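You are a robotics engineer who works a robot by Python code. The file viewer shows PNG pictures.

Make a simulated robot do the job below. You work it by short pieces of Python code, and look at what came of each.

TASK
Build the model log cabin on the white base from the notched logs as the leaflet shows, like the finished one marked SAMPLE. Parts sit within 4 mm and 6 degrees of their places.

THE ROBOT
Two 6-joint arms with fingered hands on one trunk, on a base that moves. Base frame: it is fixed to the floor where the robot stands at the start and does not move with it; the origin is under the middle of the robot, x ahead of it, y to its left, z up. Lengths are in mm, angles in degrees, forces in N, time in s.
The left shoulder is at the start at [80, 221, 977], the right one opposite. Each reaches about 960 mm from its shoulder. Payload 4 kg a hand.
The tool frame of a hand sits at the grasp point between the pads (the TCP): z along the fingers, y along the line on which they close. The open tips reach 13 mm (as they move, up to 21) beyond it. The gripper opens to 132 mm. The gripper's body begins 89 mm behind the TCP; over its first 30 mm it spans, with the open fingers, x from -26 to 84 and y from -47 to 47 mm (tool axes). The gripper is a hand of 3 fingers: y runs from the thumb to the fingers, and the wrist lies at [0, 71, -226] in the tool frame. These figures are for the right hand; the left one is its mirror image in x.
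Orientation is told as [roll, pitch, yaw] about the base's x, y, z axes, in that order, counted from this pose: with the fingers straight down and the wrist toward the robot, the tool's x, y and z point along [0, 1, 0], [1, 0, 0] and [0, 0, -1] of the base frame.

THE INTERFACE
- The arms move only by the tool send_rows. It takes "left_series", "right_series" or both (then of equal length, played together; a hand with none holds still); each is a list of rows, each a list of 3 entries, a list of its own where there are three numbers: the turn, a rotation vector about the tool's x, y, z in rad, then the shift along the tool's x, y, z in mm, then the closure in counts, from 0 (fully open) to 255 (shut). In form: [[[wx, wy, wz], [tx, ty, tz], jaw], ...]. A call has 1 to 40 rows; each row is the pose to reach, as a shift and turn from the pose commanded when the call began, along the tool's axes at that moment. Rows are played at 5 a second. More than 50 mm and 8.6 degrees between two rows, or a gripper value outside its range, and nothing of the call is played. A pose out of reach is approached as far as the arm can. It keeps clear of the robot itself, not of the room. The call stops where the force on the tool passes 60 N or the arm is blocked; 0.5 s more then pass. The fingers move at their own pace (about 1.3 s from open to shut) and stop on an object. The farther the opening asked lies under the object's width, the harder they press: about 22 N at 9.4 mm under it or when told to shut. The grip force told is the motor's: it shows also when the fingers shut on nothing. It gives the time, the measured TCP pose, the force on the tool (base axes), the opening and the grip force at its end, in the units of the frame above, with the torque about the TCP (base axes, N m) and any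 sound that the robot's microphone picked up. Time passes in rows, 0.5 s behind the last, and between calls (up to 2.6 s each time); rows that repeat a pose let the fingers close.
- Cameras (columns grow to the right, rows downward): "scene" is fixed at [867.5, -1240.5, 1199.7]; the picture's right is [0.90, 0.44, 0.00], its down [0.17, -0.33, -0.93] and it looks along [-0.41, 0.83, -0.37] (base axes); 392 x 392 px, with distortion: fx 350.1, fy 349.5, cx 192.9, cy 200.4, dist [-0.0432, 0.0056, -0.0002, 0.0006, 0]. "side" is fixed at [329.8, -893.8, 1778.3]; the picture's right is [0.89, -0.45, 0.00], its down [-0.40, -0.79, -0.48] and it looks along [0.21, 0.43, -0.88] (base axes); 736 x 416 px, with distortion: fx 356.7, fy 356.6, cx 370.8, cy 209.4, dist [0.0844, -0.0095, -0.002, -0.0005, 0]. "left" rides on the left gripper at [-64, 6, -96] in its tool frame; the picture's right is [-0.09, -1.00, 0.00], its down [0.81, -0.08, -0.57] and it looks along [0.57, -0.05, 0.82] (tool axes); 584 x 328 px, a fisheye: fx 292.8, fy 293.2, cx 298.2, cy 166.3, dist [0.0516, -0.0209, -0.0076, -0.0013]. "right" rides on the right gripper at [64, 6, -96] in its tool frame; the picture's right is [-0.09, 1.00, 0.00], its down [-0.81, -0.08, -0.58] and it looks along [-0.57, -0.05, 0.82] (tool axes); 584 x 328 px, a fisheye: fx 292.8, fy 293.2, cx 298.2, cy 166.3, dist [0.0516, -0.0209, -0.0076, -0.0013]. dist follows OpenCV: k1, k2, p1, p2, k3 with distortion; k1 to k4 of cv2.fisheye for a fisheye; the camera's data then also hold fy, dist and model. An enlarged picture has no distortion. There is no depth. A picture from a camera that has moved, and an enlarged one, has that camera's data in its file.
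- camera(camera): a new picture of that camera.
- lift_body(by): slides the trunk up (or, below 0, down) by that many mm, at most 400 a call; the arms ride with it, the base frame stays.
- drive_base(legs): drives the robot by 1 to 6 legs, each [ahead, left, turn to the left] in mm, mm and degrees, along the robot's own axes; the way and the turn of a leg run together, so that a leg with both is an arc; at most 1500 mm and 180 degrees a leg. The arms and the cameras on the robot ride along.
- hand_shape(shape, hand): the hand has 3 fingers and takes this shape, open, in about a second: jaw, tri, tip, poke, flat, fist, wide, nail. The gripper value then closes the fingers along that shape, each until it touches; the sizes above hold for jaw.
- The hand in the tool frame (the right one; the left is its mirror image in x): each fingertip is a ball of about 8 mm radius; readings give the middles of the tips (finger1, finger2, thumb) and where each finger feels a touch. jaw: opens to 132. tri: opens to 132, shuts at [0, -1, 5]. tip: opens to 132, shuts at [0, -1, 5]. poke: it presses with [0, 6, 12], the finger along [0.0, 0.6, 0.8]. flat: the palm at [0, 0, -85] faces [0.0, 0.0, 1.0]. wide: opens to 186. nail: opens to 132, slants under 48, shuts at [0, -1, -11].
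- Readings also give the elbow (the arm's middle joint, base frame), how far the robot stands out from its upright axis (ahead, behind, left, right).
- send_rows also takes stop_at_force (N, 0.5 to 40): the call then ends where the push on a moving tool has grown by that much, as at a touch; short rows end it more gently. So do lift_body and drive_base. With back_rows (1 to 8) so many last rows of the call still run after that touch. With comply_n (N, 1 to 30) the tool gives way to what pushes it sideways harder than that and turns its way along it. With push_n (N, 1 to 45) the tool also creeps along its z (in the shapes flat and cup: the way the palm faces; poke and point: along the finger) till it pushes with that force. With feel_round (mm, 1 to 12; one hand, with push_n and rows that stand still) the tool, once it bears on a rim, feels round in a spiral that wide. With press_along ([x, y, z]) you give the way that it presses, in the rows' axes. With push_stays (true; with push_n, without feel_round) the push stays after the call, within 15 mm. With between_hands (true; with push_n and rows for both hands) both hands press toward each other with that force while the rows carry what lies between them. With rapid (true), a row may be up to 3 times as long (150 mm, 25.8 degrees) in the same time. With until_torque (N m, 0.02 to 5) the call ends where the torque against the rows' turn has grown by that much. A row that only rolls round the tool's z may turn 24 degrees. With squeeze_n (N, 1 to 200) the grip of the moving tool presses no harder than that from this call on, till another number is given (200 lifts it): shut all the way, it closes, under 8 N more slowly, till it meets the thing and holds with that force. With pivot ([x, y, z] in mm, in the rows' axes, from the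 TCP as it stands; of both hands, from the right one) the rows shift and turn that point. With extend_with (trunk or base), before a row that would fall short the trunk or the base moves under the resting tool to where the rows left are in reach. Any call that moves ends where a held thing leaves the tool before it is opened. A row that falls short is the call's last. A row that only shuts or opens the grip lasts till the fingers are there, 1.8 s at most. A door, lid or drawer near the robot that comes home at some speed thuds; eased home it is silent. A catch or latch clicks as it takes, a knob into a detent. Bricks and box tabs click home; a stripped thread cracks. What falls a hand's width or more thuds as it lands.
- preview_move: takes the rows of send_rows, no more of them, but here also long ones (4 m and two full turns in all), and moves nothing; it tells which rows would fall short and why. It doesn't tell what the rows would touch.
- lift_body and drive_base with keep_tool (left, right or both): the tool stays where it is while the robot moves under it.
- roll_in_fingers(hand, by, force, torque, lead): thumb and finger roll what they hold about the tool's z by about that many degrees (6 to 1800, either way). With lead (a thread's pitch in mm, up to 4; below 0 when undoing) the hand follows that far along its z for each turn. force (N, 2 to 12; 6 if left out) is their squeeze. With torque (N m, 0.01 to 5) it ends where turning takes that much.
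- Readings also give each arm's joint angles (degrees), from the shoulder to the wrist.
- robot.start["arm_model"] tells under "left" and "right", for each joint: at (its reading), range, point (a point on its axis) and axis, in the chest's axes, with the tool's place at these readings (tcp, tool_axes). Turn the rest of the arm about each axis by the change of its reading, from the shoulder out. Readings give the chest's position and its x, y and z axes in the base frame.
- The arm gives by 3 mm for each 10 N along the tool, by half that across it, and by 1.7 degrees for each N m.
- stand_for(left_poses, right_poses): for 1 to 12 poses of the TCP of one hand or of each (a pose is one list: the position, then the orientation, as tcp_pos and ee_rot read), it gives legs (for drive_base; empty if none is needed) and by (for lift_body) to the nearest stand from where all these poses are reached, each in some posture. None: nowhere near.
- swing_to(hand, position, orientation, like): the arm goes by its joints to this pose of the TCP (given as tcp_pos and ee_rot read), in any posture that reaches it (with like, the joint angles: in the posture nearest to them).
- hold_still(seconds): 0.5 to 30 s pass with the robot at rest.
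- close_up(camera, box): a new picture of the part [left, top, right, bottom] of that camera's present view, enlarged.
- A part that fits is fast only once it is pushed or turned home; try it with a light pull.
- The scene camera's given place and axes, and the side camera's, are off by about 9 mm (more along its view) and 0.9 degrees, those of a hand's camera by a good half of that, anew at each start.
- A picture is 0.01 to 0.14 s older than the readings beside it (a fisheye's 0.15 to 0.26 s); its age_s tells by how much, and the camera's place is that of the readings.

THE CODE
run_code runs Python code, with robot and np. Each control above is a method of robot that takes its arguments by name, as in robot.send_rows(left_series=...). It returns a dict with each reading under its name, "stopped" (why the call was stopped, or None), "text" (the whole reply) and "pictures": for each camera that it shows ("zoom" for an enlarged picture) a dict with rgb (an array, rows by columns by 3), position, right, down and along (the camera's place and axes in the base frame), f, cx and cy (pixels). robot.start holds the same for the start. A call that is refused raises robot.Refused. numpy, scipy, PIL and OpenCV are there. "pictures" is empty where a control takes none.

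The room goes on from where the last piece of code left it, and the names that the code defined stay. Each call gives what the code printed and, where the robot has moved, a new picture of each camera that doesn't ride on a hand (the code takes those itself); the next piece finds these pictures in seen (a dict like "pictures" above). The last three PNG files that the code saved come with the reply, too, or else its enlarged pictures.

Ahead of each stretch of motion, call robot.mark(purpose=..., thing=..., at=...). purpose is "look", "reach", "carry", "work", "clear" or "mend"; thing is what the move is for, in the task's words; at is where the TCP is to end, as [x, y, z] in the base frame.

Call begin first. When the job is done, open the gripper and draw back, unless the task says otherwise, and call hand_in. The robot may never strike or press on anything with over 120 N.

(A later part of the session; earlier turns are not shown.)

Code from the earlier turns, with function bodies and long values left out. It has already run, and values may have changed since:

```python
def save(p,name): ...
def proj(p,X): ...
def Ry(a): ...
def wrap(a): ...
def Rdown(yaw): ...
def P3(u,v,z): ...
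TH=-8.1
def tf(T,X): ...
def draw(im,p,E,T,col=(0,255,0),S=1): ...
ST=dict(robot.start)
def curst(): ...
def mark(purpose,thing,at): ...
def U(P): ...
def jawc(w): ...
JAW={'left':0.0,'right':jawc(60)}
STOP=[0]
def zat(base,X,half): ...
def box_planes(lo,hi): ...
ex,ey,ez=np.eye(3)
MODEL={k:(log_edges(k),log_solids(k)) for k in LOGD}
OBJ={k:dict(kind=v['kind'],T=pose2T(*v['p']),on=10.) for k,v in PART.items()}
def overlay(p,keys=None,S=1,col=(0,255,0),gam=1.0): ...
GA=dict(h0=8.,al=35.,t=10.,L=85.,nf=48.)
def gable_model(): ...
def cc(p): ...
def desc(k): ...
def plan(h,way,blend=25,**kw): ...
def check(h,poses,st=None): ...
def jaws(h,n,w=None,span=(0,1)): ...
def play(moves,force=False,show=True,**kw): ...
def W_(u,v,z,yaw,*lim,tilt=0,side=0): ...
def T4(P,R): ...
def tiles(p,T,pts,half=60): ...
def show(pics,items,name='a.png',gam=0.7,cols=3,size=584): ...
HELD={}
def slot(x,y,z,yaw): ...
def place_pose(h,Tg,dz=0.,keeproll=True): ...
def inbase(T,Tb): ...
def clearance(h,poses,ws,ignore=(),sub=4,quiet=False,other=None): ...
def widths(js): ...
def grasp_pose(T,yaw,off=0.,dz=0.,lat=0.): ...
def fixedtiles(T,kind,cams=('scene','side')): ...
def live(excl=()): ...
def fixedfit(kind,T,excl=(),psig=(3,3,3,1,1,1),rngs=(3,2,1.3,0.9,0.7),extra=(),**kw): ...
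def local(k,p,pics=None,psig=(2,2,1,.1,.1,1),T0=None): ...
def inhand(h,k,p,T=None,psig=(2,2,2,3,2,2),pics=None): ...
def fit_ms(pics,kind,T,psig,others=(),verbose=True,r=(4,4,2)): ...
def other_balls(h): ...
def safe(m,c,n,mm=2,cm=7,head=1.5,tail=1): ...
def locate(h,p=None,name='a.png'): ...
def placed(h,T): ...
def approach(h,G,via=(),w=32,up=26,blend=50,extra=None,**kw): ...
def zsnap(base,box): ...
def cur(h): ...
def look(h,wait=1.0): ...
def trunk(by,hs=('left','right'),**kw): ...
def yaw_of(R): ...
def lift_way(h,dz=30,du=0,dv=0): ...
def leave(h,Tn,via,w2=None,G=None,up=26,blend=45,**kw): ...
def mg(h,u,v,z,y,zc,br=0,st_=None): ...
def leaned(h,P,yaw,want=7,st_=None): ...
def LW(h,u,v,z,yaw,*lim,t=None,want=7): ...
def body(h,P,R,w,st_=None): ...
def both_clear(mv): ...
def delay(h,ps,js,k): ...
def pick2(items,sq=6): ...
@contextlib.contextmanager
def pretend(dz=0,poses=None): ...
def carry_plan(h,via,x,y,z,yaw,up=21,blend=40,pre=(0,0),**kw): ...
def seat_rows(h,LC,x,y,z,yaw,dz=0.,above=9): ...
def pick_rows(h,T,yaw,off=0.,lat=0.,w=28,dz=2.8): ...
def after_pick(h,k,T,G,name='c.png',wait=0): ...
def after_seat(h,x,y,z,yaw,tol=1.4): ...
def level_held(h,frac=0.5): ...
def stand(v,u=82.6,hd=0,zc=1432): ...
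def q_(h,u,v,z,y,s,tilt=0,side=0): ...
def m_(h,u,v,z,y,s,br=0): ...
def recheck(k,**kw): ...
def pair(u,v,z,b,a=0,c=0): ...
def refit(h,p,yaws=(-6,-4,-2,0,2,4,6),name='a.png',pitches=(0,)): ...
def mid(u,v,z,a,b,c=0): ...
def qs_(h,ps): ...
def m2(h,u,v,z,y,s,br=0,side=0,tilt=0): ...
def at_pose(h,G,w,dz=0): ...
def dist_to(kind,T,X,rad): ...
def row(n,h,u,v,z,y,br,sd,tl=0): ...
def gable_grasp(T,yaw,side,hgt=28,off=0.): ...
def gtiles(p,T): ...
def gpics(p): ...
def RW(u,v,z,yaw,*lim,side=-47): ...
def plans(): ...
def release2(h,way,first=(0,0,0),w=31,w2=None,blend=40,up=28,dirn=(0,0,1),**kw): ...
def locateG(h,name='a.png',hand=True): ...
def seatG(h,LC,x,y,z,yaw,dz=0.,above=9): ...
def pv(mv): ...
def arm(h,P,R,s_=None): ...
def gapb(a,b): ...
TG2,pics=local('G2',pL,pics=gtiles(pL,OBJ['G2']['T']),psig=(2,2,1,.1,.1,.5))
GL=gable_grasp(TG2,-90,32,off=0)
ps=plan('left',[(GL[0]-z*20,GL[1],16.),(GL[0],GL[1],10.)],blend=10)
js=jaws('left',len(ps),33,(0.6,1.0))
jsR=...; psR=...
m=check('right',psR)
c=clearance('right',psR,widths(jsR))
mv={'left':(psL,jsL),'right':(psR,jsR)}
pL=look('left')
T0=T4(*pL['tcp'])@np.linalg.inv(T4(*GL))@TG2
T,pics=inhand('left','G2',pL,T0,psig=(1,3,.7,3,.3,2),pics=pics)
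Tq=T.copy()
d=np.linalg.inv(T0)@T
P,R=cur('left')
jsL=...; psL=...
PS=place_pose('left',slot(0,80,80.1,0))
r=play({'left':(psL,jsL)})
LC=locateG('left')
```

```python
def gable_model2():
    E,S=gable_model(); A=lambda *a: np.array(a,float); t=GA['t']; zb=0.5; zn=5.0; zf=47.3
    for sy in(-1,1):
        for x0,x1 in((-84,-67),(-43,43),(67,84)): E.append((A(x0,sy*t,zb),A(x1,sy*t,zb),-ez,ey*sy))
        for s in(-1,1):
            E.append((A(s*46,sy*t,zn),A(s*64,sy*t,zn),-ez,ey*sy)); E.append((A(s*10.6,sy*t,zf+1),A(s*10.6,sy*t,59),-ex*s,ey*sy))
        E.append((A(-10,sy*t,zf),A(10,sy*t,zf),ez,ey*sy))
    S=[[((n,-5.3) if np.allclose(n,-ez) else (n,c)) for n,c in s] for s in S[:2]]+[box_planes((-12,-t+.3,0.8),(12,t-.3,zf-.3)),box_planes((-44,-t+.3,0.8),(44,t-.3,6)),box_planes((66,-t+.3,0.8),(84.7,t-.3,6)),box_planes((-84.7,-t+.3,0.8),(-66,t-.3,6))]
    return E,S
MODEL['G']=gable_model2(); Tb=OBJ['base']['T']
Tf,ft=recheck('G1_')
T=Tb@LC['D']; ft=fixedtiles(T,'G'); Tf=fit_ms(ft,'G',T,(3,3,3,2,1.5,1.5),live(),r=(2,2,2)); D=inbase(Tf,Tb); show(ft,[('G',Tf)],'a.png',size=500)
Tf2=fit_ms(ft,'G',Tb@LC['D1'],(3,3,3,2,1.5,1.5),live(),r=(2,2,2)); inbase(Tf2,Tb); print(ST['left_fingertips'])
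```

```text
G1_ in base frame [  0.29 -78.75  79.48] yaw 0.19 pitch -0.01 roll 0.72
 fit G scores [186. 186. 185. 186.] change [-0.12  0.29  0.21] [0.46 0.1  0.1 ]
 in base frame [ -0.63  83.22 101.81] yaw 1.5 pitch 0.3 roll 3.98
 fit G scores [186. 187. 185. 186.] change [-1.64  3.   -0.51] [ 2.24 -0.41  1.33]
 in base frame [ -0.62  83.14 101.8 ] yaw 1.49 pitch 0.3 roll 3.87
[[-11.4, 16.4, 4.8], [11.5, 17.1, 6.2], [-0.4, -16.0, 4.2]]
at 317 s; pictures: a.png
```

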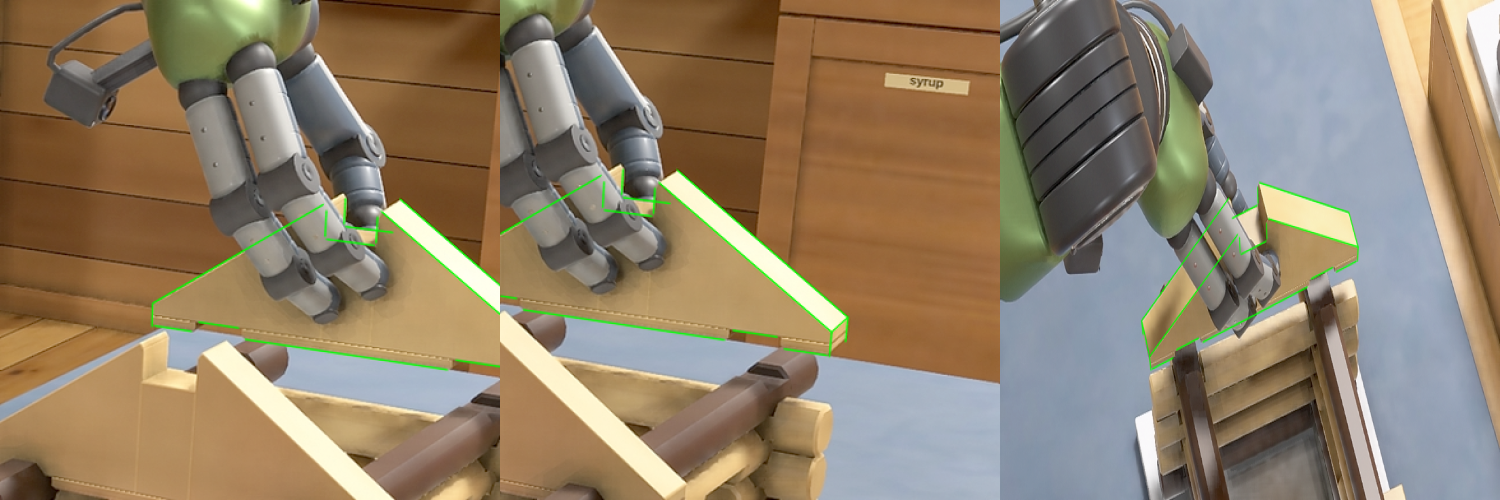

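```python
mL=seatG('left',LC,-0.1,80.9,79.9,0)
mark('carry','second gable onto the left wall',PS[0])
r=play({'left':mL},stop_at_force=4)
LC=locateG('left',hand=False)
```

```text
left: 8 rows, min margin 12.0 at row 0, last 14.9, min elbow 116, max joint step 2
goal [ 639.5 -107.6  912. ] turn 3.8
t=318.8 stopped=None chest z 1337.7
 l uvz=[ 639.3 -107.3  913.3] rpy=[ 31.9  -3.  -90. ] F=[-0.3, 1.0, 0.6] w=15.8 g=9.7 q=[ -18.6    3.7  117.3  -45.6 -100.7  -76.5]
 left_touch: [[-10.6, 11.3, 4.6], [11.7, 11.0, 5.3], [-0.9, -8.6, 3.8]]
 left joints allow a turn about the tool's z of: [90.0, -20.0]
left by camera [ 638.3 -107.9  913.5] [ 31.8  -3.1 -90.1] minus reading [-1.  -0.6  0.2]
 fit G scores [170. 170. 163. 169.] change [-0.51  2.25  0.6 ] [ 0.43 -0.26  0.12]
 fixed cameras: in base frame [-0.36 81.27 80.42] yaw 0.43 pitch 0.32 roll 0.66
at 319 s; pictures: scene, side, a.png
```

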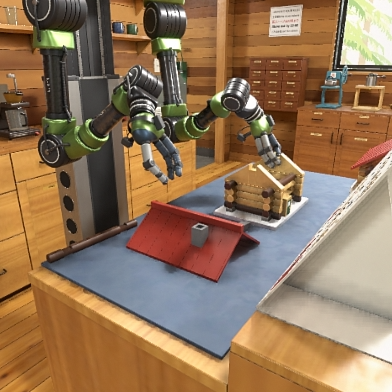

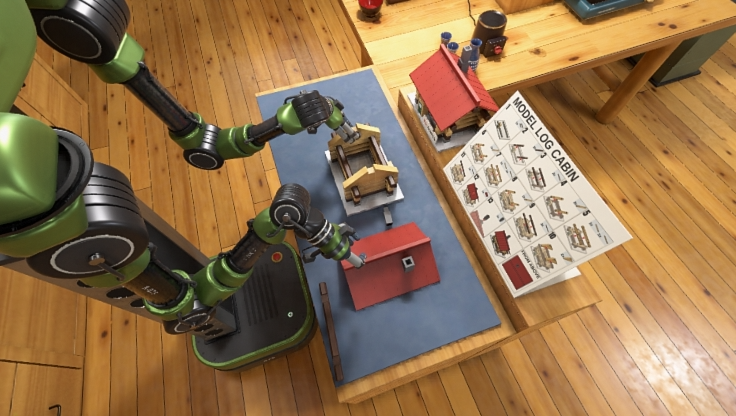

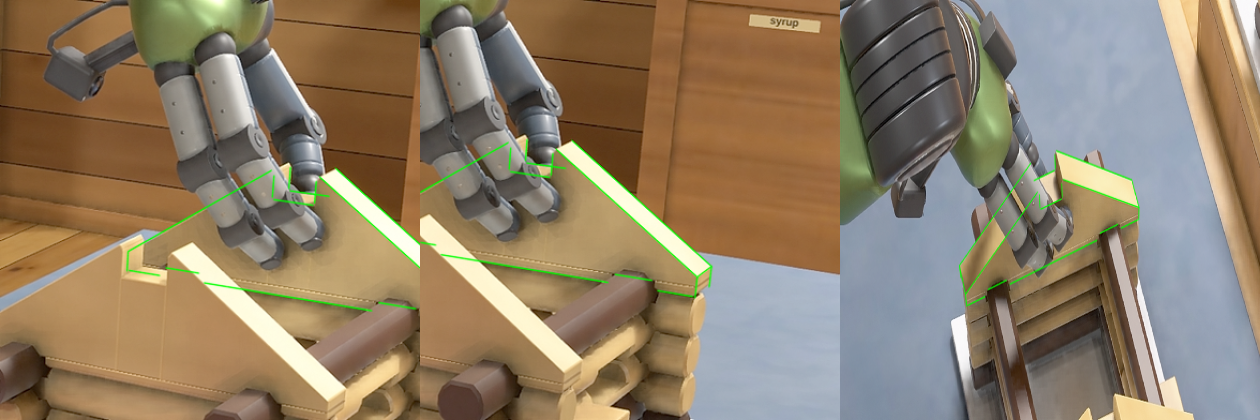

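```python
placed('left',slot(-0.2,80.6,80.1,0.2))
psL,jsL=release2('left',[W_(560,-30,965,-92,side=30),W_(525,55,950,-95,side=25)],first=(0.1,-0.2,-0.7),w=35,w2=38,up=50,dirn=P3(-0.5,0,0.87)); m=check('left',psL); c=clearance('left',psL,widths(jsL)); safe(m,c[1:],len(psL),head=8)
mark('clear','second gable',psL[-1][0])
r=play({'left':(psL,jsL)}); assert r['stopped'] is None
Tf,ft=recheck('G2_'); show(ft,[('G',Tf)],'a.png',size=330)
GX3=grasp_pose(OBJ['DX3']['T'],-5,off=0,dz=2.8,lat=-1)
DZ=1578-curst()[3]
with pretend(DZ,{'right':cur('right')}):
    psR,jsR=approach('right',GX3,via=[LW('right',455,-580,900,40,want=6)],w=32,up=24); print(qs_('right',psR)[:,4])
```

```text
left: 16 rows, min margin 8.3 at row 15, last 8.3, min elbow 116, max joint step 5
 clear: hand-G2_ -2.0@0.0, hand-LS3_ 14.1@1.0
t=323.3 stopped=None chest z 1337.7
 l uvz=[528.2  56.7 949.4] rpy=[ 25.2  -0.3 -95.2] F=[0.0, 0.0, -0.3] w=36.9 g=0.0 q=[   9.3   -8.8  139.3  -32.4  -94.9 -108.9]
 left joints allow a turn about the tool's z of: [60.0, -20.0]
G2_ in base frame [ 0.19 81.68 79.69] yaw 0.14 pitch -0.09 roll 0.77
right: 21 rows, min margin 2.5 at row 14, last 6.5, min elbow 71, max joint step 6
 clear: hand-DX3 13.7@21.0, hand-roof 24.5@7.5
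[ -67  -70  -75  -80  -86  -91  -95 -100 -104 -107 -109 -111 -112 -112 -112 -112 -111 -110 -109 -109 -108]
at 323 s; pictures: scene, side, a.png
```

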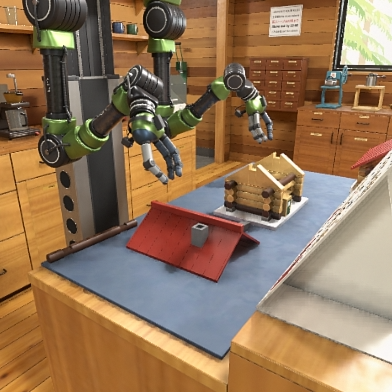

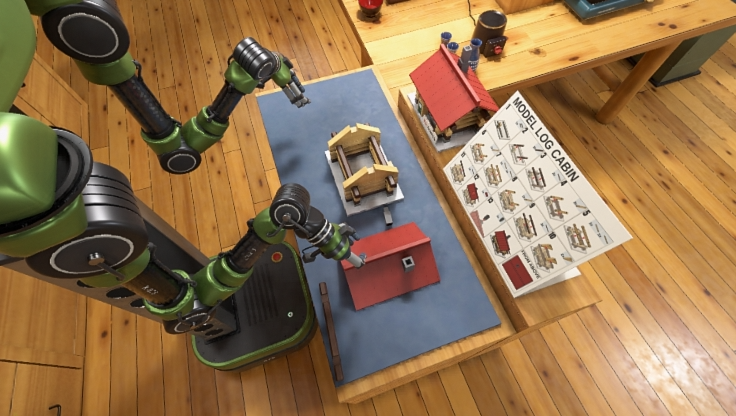

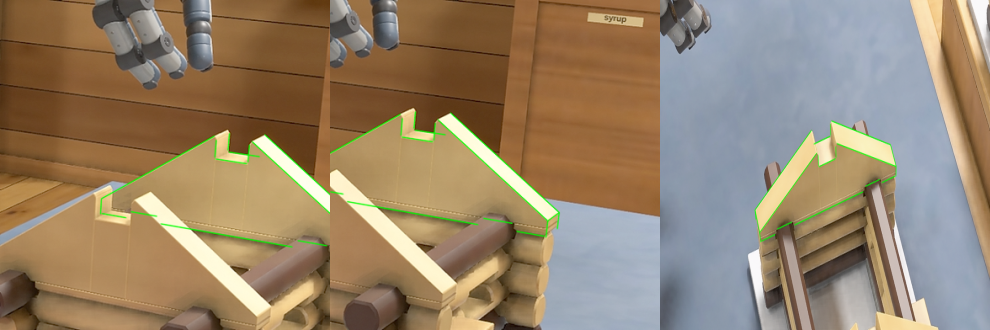

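```python
OBJ['G2_']['T']=slot(0.2,81.0,80.1,0.1); OBJ['G1_']['T']=slot(0.2,-79.4,80.1,0.2)
mark('reach','ridge log',GX3[0])
r=trunk(1580-curst()[3],keep_tool='right')
way=[LW('right',455,-575,900,42,t=14),LW('right',410,-620,853,4,t=5),(GX3[0]+[0,0,24],GX3[1],12.)]
psR=plan('right',way,blend=40); m=check('right',psR); jsR=jaws('right',len(psR)); c=clearance('right',psR,33,other=other_balls('right')); safe(m,c,len(psR)); print(qs_('right',psR)[:,4])
r=play({'right':(psR,jsR)}); assert r['stopped'] is None
pR=look('right'); TX3,pics=local('DX3',pR); print(desc(TX3)); show(pics,[('X',TX3)],'c.png',size=300)
```

```text
t=327.6 stopped=None chest z 1579.8
 l uvz=[ 526.6   56.  1191.1] rpy=[ 25.2  -0.2 -95.2] F=[0.3, 0.4, -0.3] w=36.9 g=0.1 q=[   9.3   -9.   139.1  -32.5  -94.7 -108.8]
 r uvz=[ 528.2 -492.3  944.5] rpy=[-28.3  -0.2  99.9] F=[0.1, -0.3, 0.7] w=33.1 g=0.1 q=[-11.  -19.  103.8 -45.4 -66.1 -65.9]
right: 20 rows, min margin 6.8 at row 16, last 6.9, min elbow 71, max joint step 5
 clear: hand-DX3 14.1@20.0, hand-roof 23.3@7.2
[ -67  -69  -73  -78  -83  -87  -91  -94  -98 -100 -102 -104 -106 -107 -108 -108 -108 -108 -108 -108]
t=332.8 stopped=None chest z 1579.9
 r uvz=[ 405.6 -625.6  829.4] rpy=[ 0.   0.3 -4.8] F=[-0.6, 0.2, 0.6] w=33.1 g=0.0 q=[  24.5   -1.    71.4  -13.1 -108.4  -19.3]
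 right joints allow a turn about the tool's z of: [190.0, -140.0]
right by camera [ 404.6 -626.1  829.4] [-0.   0.3 -4.7] minus reading [-1.  -0.5 -0. ]
 fit X scores [58. 58. 59. 59.] change [0.07 0.75 0.36] [-0.07  0.    0.  ]
[ 404.9 -624.9  800.6  -95. ]
at 333 s; pictures: scene, side, c.png
```

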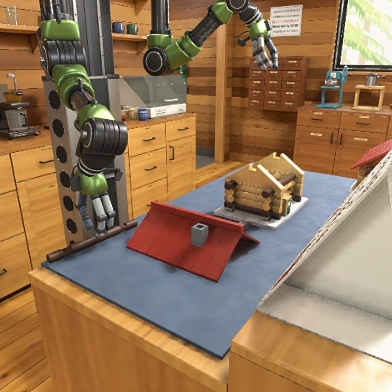

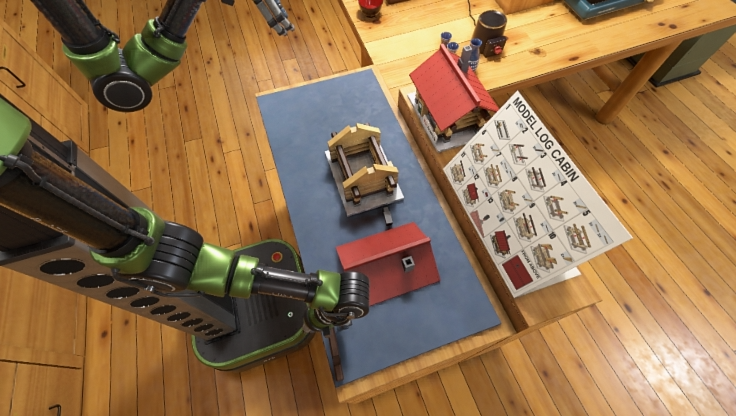

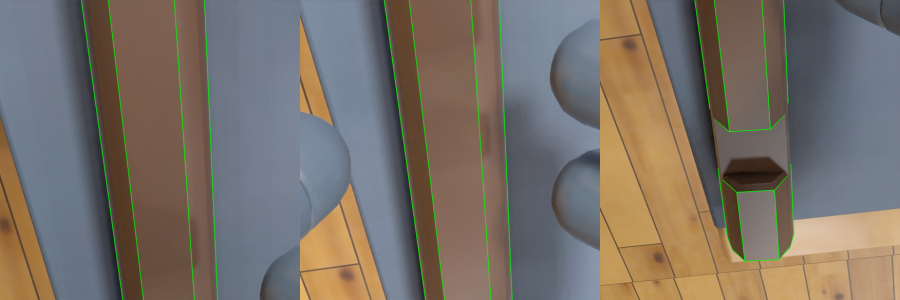

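```python
mR,GX=pick_rows('right',TX3,-5,off=0,dz=3.0)
mark('reach','ridge log',GX[0])
r=play({'right':mR},squeeze_n=6,stop_at_force=6); assert r['stopped'] is None
after_pick('right','DX3',TX3,GX,wait=1.0)
ZR=132.3
RY=90 if abs(wrap(yaw_of(place_pose('right',slot(0,0.8,ZR,90))[1])-180))<10 else -90
P,R=cur('right')
via=[(P+P3(0,0,28),LW('right',405,-625,830,-3,t=2)[1],15.),LW('right',420,-600,905,25,t=18),LW('right',480,-520,950,80,t=6),LW('right',560,-390,978,135,t=0),W_(630,-225,980,176)]
psR,jsR=carry_plan('right',via,0,0.8,ZR,RY,up=21,head=2.5); print(qs_('right',psR)[:,4]); both_clear({'right':(psR,jsR),'left':([cur('left')],[JAW['left']])})
```

```text
right: 8 rows, min margin 6.8 at row 0, last 11.5, min elbow 64, max joint step 2
t=335.8 stopped=None chest z 1579.8
 r uvz=[ 403.2 -622.9  804. ] rpy=[-0.2 -0.2 -5.3] F=[0.3, -0.1, -0.3] w=16.9 g=6.1 q=[  24.4    0.7   64.8  -12.3 -103.3  -17.5]
 right_touch: [[12.4, 10.1, 4.8], [-12.5, 10.0, 5.8], [0.2, -10.1, 4.0]]
 right joints allow a turn about the tool's z of: [190.0, -140.0]
right by camera [ 405.1 -622.7  803.6] [-0.  -0.2 -5.3] minus reading [ 1.9  0.2 -0.4]
 fit X scores [55. 56. 56. 56.] change [ 0.74  0.23 -0.32] [-0.49  0.05  0.11]
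 in hand: centre [-0.74  0.22  3.32] axis [-57.3    0.11   0.06] up [ -0.06   0.57 -57.3 ]
right: 32 rows, min margin 8.3 at row 3, last 38.0, min elbow 65, max joint step 8
 clear: held-G1_ 1.2@32.0, held-G2_ 1.3@32.0, hand-G1_ 15.7@26.2
[-104 -105 -106 -107 -106 -104 -102 -101 -101 -101 -101 -100 -100  -99  -97  -95  -93  -91  -88  -86  -83  -80  -77  -74  -70  -66  -62  -59  -58  -57  -56
  -56]
 between the arms [311 307 301 289 282 278 279 282 286 289 291 292 292 291 290 287 284 280 275 269 263 253 240 226 206 186 166 147 140 140 140 140]
at 336 s; pictures: scene, side, c.png
```

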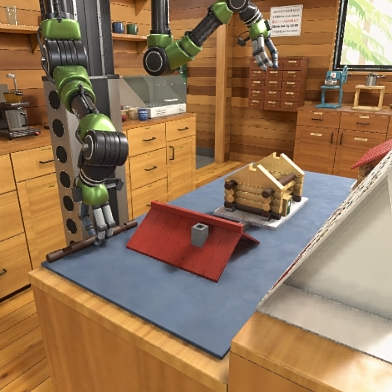

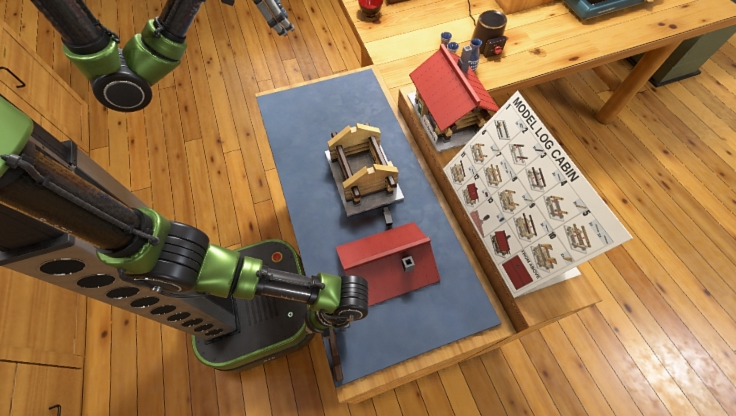

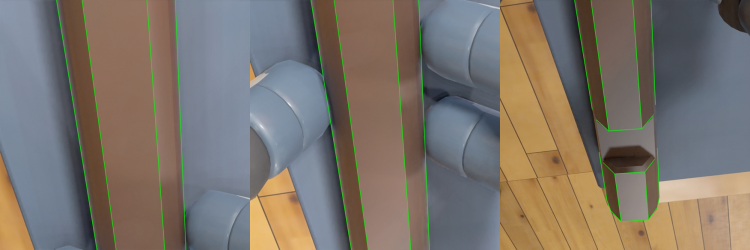

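```python
psR,jsR=carry_plan('right',via,0,0.8,ZR,RY,up=24,head=2.5)
print([round(min(tf(T4(*p)@HELD['right'][1],[s*125,0,0])[2] for s in(-1,1))) for p in psR])
PS=place_pose('right',slot(0,0.8,ZR,RY))
mark('carry','ridge log to the gables',PS[0])
r=play({'right':(psR,jsR)}); assert r['stopped'] is None
LC=locate('right')
```

```text
right: 32 rows, min margin 8.3 at row 3, last 37.7, min elbow 65, max joint step 8
 clear: held-G1_ 2.2@32.0, held-G2_ 2.2@32.0, hand-G1_ 15.6@26.2
[803, 809, 820, 836, 848, 858, 868, 877, 885, 893, 901, 910, 919, 928, 936, 942, 948, 954, 959, 965, 971, 974, 975, 975, 976, 976, 976, 972, 968, 963, 960, 958]
t=342.9 stopped=None chest z 1580.3
 r uvz=[ 640.5 -188.2  959.4] rpy=[  0.1  -0.1 179.7] F=[-0.7, 0.3, 0.1] w=16.7 g=5.8 q=[ -36.5   20.1   67.1  -27.7  -56.6 -133.7]
 right_touch: [[11.6, 9.4, 5.4], [-11.8, 9.7, 4.9], [-0.1, -9.3, 3.3]]
 right joints allow a turn about the tool's z of: [80.0, -20.0]
right by camera [ 641.  -188.3  959.6] [  0.   -0.  179.6] minus reading [ 0.5 -0.1  0.2]
 fit X scores [56. 57. 57. 56.] change [ 0.26  0.12 -0.15] [-1.35 -0.99 -0.47]
 in hand: centre [-1.01  0.35  3.47] axis [-57.29  -0.34  -0.94] up [  0.92   1.92 -57.26]
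 fit X scores [158. 157. 157. 157.] change [1.76 0.44 0.66] [0.02 0.22 0.32]
 fixed cameras: in base frame [ -0.41   3.46 154.54] yaw 89.77 pitch 0.68 roll -1.88
 cabin fit [411. 436. 418.] [ 1.7 -0.7 -1.6]
 hand camera: in base frame [ -0.47   1.85 155.48] yaw 89.65 pitch 1.11 roll -1.46
at 343 s; pictures: scene, side, a.png
```

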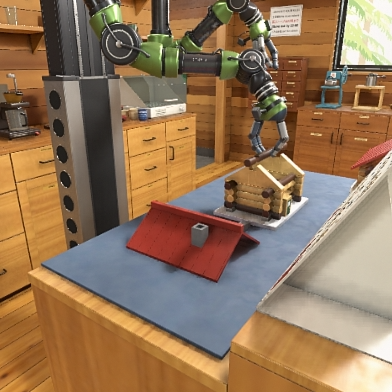

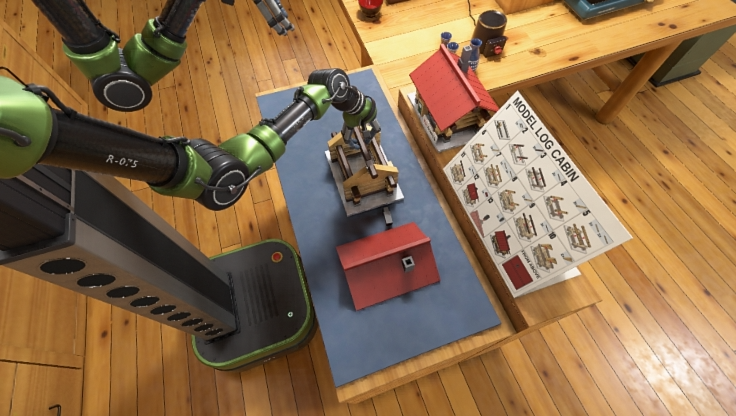

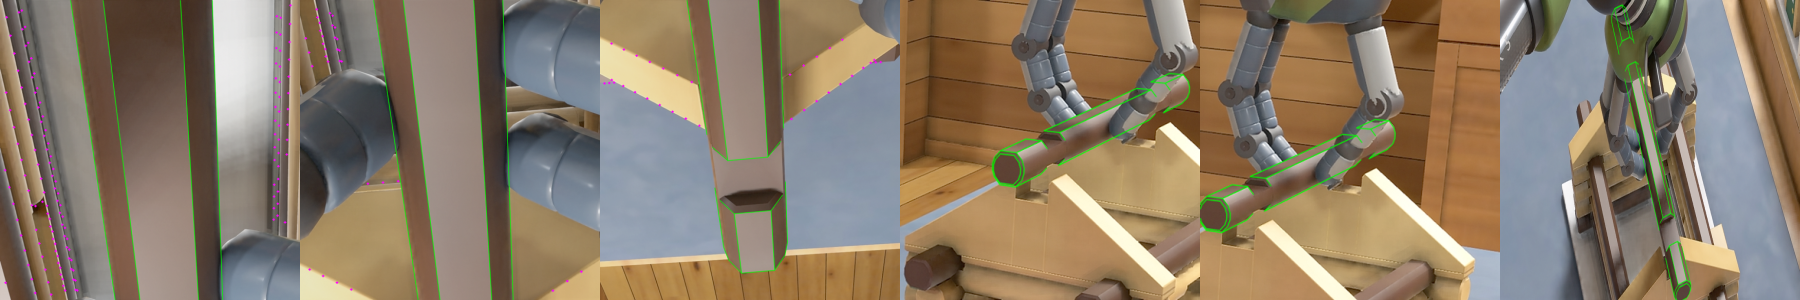

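```python
mR=seat_rows('right',LC,0.1,1.1,ZR-0.3,RY,above=15)
mark('carry','ridge log into the gables',PS[0])
r=play({'right':mR},stop_at_force=2.5)
LC2=locate('right')
```

```text
right: 8 rows, min margin 38.5 at row 0, last 40.8, min elbow 60, max joint step 1
goal [ 641.6 -189.8  936.8]
t=345.6 stopped=None chest z 1580.3
 r uvz=[ 641.2 -190.7  936.2] rpy=[  1.   -0.1 180. ] F=[0.3, -0.4, -0.7] w=16.8 g=6.2 q=[ -36.7   21.    61.7  -29.7  -53.2 -131.7]
 right_touch: [[11.5, 9.4, 5.4], [-11.7, 10.1, 5.0], [0.0, -9.3, 4.6]]
 right joints allow a turn about the tool's z of: [70.0, -20.0]
right by camera [ 639.6 -190.2  938.5] [  1.1  -0.  180. ] minus reading [-1.5  0.5  2.3]
 fit X scores [58. 59. 59. 58.] change [-0.   -0.55  0.21] [ 0.62 -0.09  0.19]
 in hand: centre [-1.   -0.19  3.24] axis [-57.29  -0.15  -1.02] up [  1.02   1.3  -57.28]
 fit X scores [158. 157. 157. 157.] change [ 1.24 -0.45 -1.4 ] [-0.19 -0.05 -0.12]
 fixed cameras: in base frame [ -0.3    0.96 131.65] yaw 90.0 pitch 0.02 roll -1.49
 cabin fit [344. 350. 344.] [-0.  -0.4  0. ]
 hand camera: in base frame [  0.16  -0.37 133.  ] yaw 90.32 pitch 0.18 roll -0.9
at 346 s; pictures: scene, side, a.png
```

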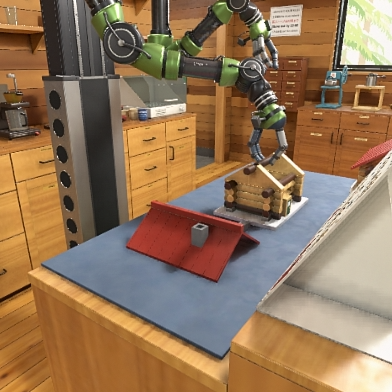

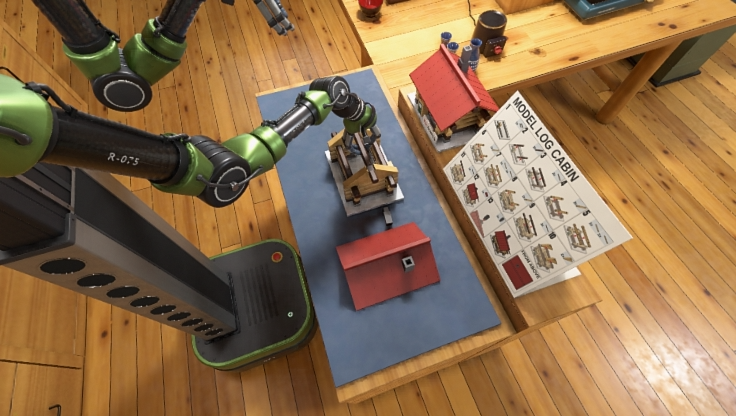

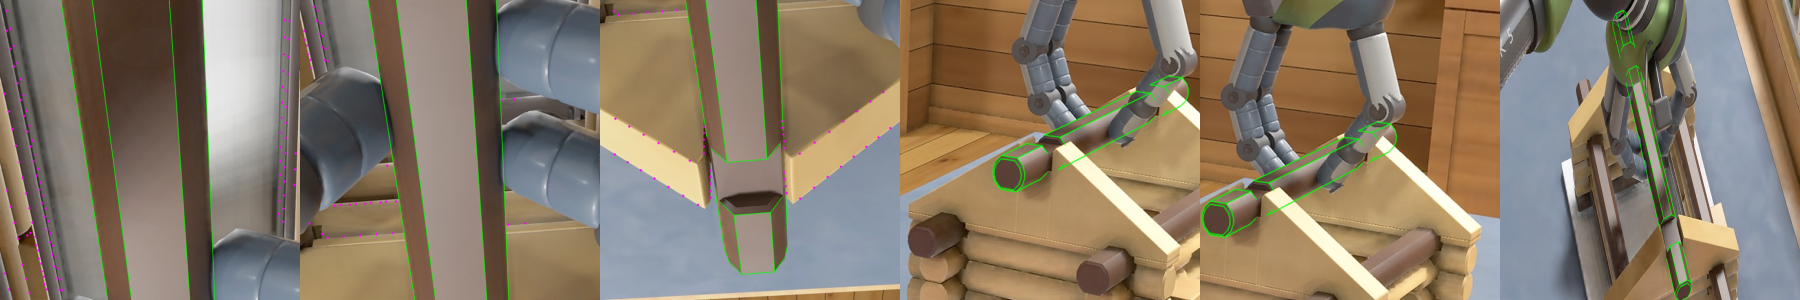

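```python
TnR=slot(-0.1,0.5,132.0,RY+0.1)
sd_=dict(robot.start['pictures']['side']); sd_['cam']='side'; sd_['stop']=STOP[0]
a=zsnap(sd_,[440,165,440+123,165+69.5]); b=zsnap(sd_,[460,225,460+123,225+69.5]); c=zsnap(sd_,[385,35,385+170,35+96]); d=zsnap(sd_,[325,195,325+160,195+90.4])
save(np.vstack([np.hstack([a['rgb'],b['rgb']]),np.hstack([c['rgb'],d['rgb']])]),'a.png')
st=curst(); zcs=(1315,1325,1335,1345,1355,1365,1375); print(' '*22,zcs)
for sd in(8,12,15): row(f'roof {sd}','left',609,-504,875,-90,-1,sd)
```

```text
(1315, 1325, 1335, 1345, 1355, 1365, 1375)
  roof 8              -1/35   0/32   2/29   5/25   8/18   --     --  
  roof 12             -1/40   0/38   1/36   3/33   5/30   7/26  11/19
  roof 15             -1/44   0/42   0/40   2/37   4/35   6/31   8/27
at 346 s; pictures: a.png
```

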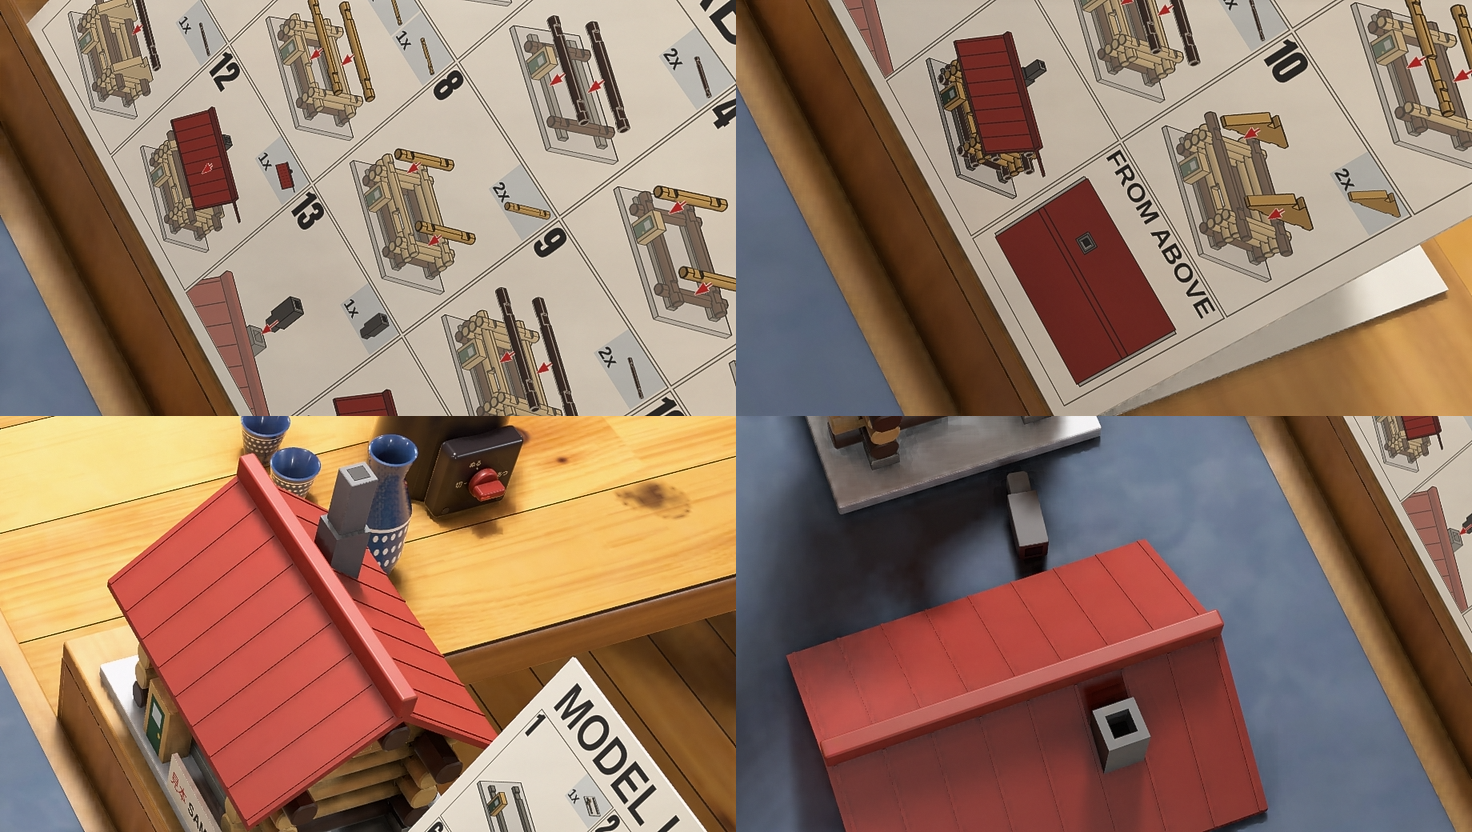

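```python
def roof_grasp(T,side=13,x=3.,hgt=80.5):
    a=desc(T)[3]-90; R=Rdown(a+TH)@Ry(side); return tf(T,[x,0,hgt])-R[:,2]*4.7+R[:,1]*0.3,R
GF=roof_grasp(OBJ['roof']['T']); ZT=1362; up_=curst()[3]-ZT; print(U(GF[0]),up_)
psR,jsR=leave('right',TnR,[W_(625,-330,1020,172),W_(560,-640,1060,135),W_(490,-850,1075,105)],w2=36)
way=[W_(560,-120,1160,-112,side=22),W_(595,-370,1115,-104,side=18),(GF[0]+[0,0,up_],GF[1])]
psL=plan('left',way,blend=70); m=check('left',psL); jsL=jaws('left',len(psL),38); c=clearance('left',psL,38); print(qs_('left',psL)[:,4])
mv={'right':(psR,jsR),'left':delay('left',psL,jsL,len(psR)-len(psL)+4)}; both_clear(mv)
with pretend(-up_,{'left':GF,'right':(psR[-1][0]-[0,0,up_],psR[-1][1])}): clearance('left',[GF],38); clearance('left',[GF],12); clearance('right',[cur('right')],36); print(gapb(arm('left',*GF),arm('right',*cur('right'))))
```

```text
[ 608.6 -504.6  875.3] 218.29999999999995
right: 24 rows, min margin 20.1 at row 16, last 22.4, min elbow 61, max joint step 9
 clear: hand-DX3_ 5.2@3.0, hand-G1_ 26.3@7.0
left: 18 rows, min margin -0.3 at row 13, last 6.4, min elbow 29, max joint step 11
 clear: 
[ -95  -96  -96  -97  -98 -100 -103 -106 -109 -111 -112 -114 -115 -115 -114 -112 -110 -109]
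 between the arms [142 142 142 140 139 157 193 229 254 273 283 289 293 292 285 274 257 237 218 198 178 157 137 120 106  96  90  88]
 clear: hand-roof 9.8@0.0
 clear: hand-roof 0.7@0.0
 clear: 
87.7929628249002
at 346 s; pictures: none, as the robot has not moved
```

```python
way=[W_(565,-130,1150,-122,side=24),W_(600,-400,1102,-120,side=20),(GF[0]+[0,0,up_],GF[1])]
psL=plan('left',way,blend=60); m=check('left',psL); jsL=jaws('left',len(psL),38); c=clearance('left',psL,38); print(qs_('left',psL)[:,4]); assert m>3
mv={'right':(psR,jsR),'left':delay('left',psL,jsL,len(psR)-len(psL)+4)}; assert both_clear(mv)>50
mark('reach','roof (right hand lets go of the ridge log and makes room)',GF[0])
r=play(mv); assert r['stopped'] is None
r=trunk(-(up_-30))
pL=look('left')
def rtiles(p,T): return tiles(p,T,[(-100,0,85),(-50,0,85),(0,0,85),(50,0,85),(110,0,85),(45,-40,75),(122,-60,33),(122,60,33)],60)
TF,pics=local('roof',pL,pics=rtiles(pL,OBJ['roof']['T']),psig=(2,2,1.5,.1,.1,.5)); print(desc(TF))
im=overlay(pL,[],S=2,gam=0.7); draw(im,cc(pL),MODEL['roof'][0],TF,(0,255,0),S=2); save(im,'a.png')
```

```text
left: 19 rows, min margin 3.5 at row 15, last 6.4, min elbow 29, max joint step 12
 clear: 
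[ -95  -94  -93  -92  -91  -90  -92  -95  -97  -99 -100 -101 -106 -109 -111 -112 -111 -109 -109]
 between the arms [142 142 142 140 139 157 193 229 254 272 283 290 291 287 278 260 239 218 196 174 151 128 117 106  99  92  89  88]
t=353.2 stopped=None chest z 1581.1
 r uvz=[ 490.1 -850.5 1072.6] rpy=[  0.1  -0.3 105.1] F=[0.0, -0.3, -0.1] w=33.8 g=0.0 q=[  43.9    7.6  103.3  -20.1  -76.3 -150. ]
 l uvz=[ 607.4 -506.  1092.5] rpy=[ 12.8  -0.1 -89.8] F=[0.3, -0.2, -0.8] w=36.8 g=0.1 q=[ -53.4   51.7   33.9  -33.7 -110.7  -36.8]
 left joints allow a turn about the tool's z of: [130.0, -210.0]
 right joints allow a turn about the tool's z of: [70.0, -20.0]
t=356.1 stopped=None chest z 1393.9
 l uvz=[ 607.7 -506.2  904.8] rpy=[ 12.8   0.  -89.8] F=[-0.2, -0.8, -0.2] w=36.8 g=0.0 q=[ -53.4   52.1   33.2  -33.7 -110.4  -36.7]
 r uvz=[ 490.  -850.3  884.3] rpy=[  0.1  -0.3 105.1] F=[-0.1, 0.3, 0.2] w=33.8 g=0.0 q=[  43.8    7.7  103.2  -20.1  -76.3 -150. ]
left by camera [ 609.  -507.7  904.9] [ 12.8  -0.  -89.7] minus reading [ 1.3 -1.5  0.1]
 fit roof scores [80. 91. 91. 91.] change [ 0.04 -1.26 -0.95] [-0.19 -0.02 -0.08]
[ 606.8 -505.5  789.3    0.1]
at 356 s; pictures: scene, side, a.png
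```

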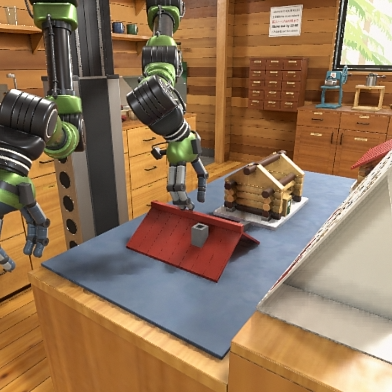

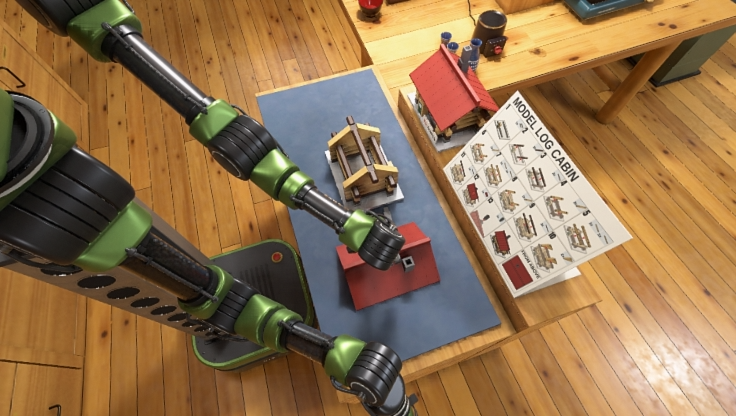

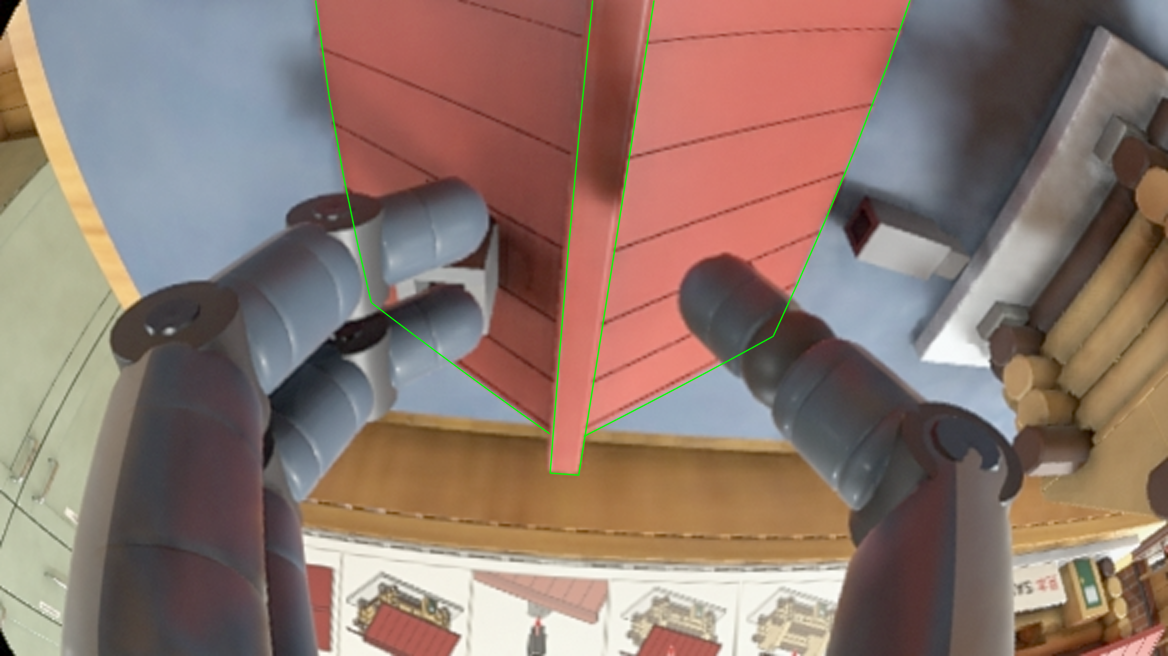

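```python
cu=proj(cc(pL),P3(664,-365,800)); CHP=[zsnap(pL,[cu[0]-50,cu[1]-50,cu[0]+50,cu[1]+50])]; CHP[0]['frame_shift']=TF[:3,3]-OBJ['roof']['T'][:3,3]
GF=roof_grasp(TF); d=GF[0]-cur('left')[0]; print(U(d))
mark('reach','roof, by its ridge cap',GF[0])
r=trunk(d[2],hs=('left',),stop_at_force=4); assert r['stopped'] is None
P,R=cur('left'); G=(P+[d[0],d[1],0],R)
r=play({'left':([G,G,G],[jawc(24),jawc(24),255.])},squeeze_n=20)
pL=look('left'); print(ST['left_fingertips'])
T0=T4(*pL['tcp'])@np.linalg.inv(T4(*GF))@TF; OBJ['roof']['live']=False
T,pics=inhand('left','roof',pL,T0,psig=(2,2,1.5,1,.5,1),pics=rtiles(pL,T0)); print(desc(T))
im=overlay(pL,[],S=2,gam=0.7); draw(im,cc(pL),MODEL['roof'][0],T,(0,255,0),S=2); save(im,'a.png'); save(CHP[0],'c.png')
```

```text
[ -0.3   2.1 -30.6]
t=358.6 stopped=None chest z 1363.6
 l uvz=[ 608.1 -506.1  874.7] rpy=[ 12.8   0.  -89.8] F=[0.4, 0.1, 0.5] w=36.8 g=0.1 q=[ -53.4   52.    33.2  -33.7 -110.4  -36.6]
t=360.7 stopped=None chest z 1363.7
 l uvz=[ 608.1 -504.   873.9] rpy=[ 12.8  -0.1 -89.8] F=[0.7, -0.1, -0.5] w=9.1 g=19.6 q=[ -53.3   51.2   34.6  -33.8 -110.8  -37.2]
 left_mean force: [-0.14, -0.18, 0.15]
 left_touch: [[-12.2, 6.1, 4.3], [12.2, 5.8, 5.9], [0.1, -6.4, 3.2]]
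 right_mean force: [0.34, -0.07, -0.01]
 left joints allow a turn about the tool's z of: [130.0, -210.0]
left by camera [ 608.6 -504.3  873.4] [ 12.7  -0.1 -89.7] minus reading [ 0.5 -0.2 -0.5]
[[-11.8, 12.2, 5.9], [11.2, 12.2, 4.6], [0.2, -11.3, 2.5]]
 fit roof scores [66. 61. 65. 66.] change [ 1.5  -0.55  0.97] [ 0.07 -0.11  0.21]
 in hand: centre [-19.31   0.51  81.86] axis [55.86 -0.21 12.75] up [ 12.75  -0.11 -55.86]
[ 607.7 -505.   789.3    0.5]
at 361 s; pictures: scene, side, a.png, c.png
```

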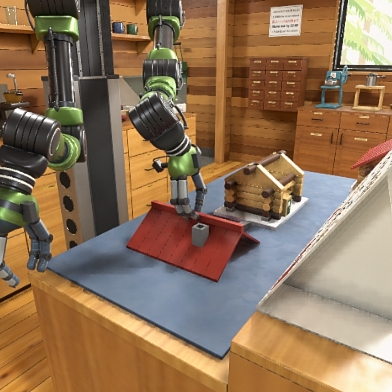

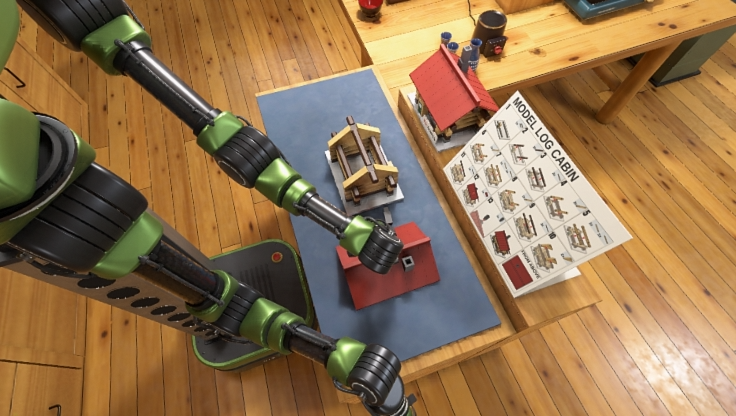

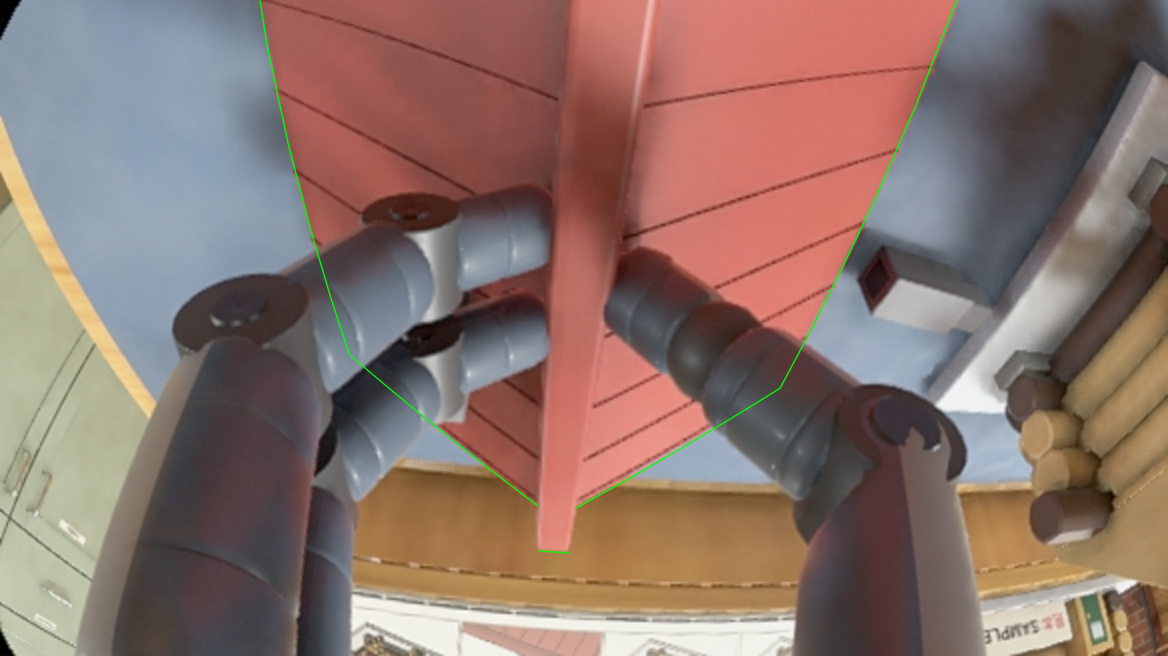

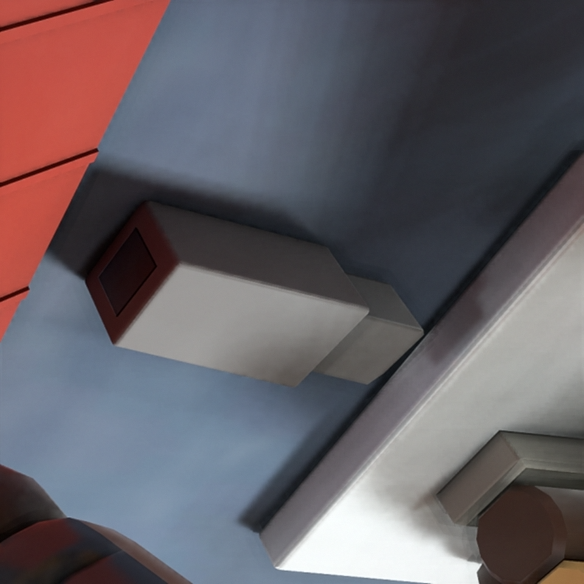

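```python
cu=proj(cc(pL),P3(664,-365,800)); CHP.append(zsnap(pL,[cu[0]-50,cu[1]-50,cu[0]+50,cu[1]+50])); CHP[1]['frame_shift']=T[:3,3]-OBJ['roof']['T'][:3,3]
ZF=83.9; PS=place_pose('left',slot(0,0,ZF,-90),keeproll=False); print(U(PS[0]),yaw_of(PS[1]))
mark('carry','roof onto the cabin',PS[0])
r=trunk(172); assert r['stopped'] is None
pL=look('left'); T,pics=inhand('left','roof',pL,psig=(2,2,2,3,2,1),pics=rtiles(pL,T4(*pL['tcp'])@HELD['left'][1])); print(desc(T))
Tf,ft=fixedfit('roof',T,psig=(3,3,3,3,2,1)); print(desc(Tf),np.degrees(Tf[2,:2])); show(ft,[('roof',Tf)],'a.png',size=450)
sc=dict(robot.start['pictures']['scene']); sc['cam']='scene'; sc['stop']=STOP[0]; pz=zat(sc,tf(T,[90,0,35]),45); save(np.clip(255*(pz['rgb']/255.)**0.6,0,255).astype(np.uint8),'c.png')
```

```text
[ 641.  -189.6  970.2] 179.5698168569178
t=363.5 stopped=None chest z 1533.9
 l uvz=[ 607.6 -503.8 1044.2] rpy=[ 12.8   0.  -89.7] F=[0.7, 0.1, -1.6] w=9.2 g=20.2 q=[ -53.3   51.2   34.8  -33.9 -111.1  -37.2]
 r uvz=[ 489.9 -850.6 1024.7] rpy=[  0.1  -0.3 105.1] F=[0.3, -0.8, -0.7] w=33.8 g=0.1 q=[  43.8    7.6  103.   -20.1  -76.1 -149.9]
 left_touch: [[-10.9, 6.4, 5.4], [11.0, 5.1, 5.5], [-0.3, -6.7, 3.1]]
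left by camera [ 606.8 -504.  1045. ] [ 12.8   0.1 -89.7] minus reading [-0.9 -0.2  0.8]
 fit roof scores [50. 61. 60. 60.] change [-1.22  2.31  3.99] [1.43 1.66 0.07]
 in hand: centre [-19.62  -1.8   77.7 ] axis [55.47 -0.29 14.37] up [ 14.37   1.31 -55.45]
[ 604.9 -502.   964.8    0.6]
 fit roof n 222 med 0.29 change [ 1.38 -1.55 -1.54 -0.75 -0.95  0.37] sd [0.1  0.13 0.1  0.09 0.06 0.05]
[ 606.2 -503.5  963.2    0.9] [-0.7  0.7]
at 363 s; pictures: scene, side, a.png, c.png
```

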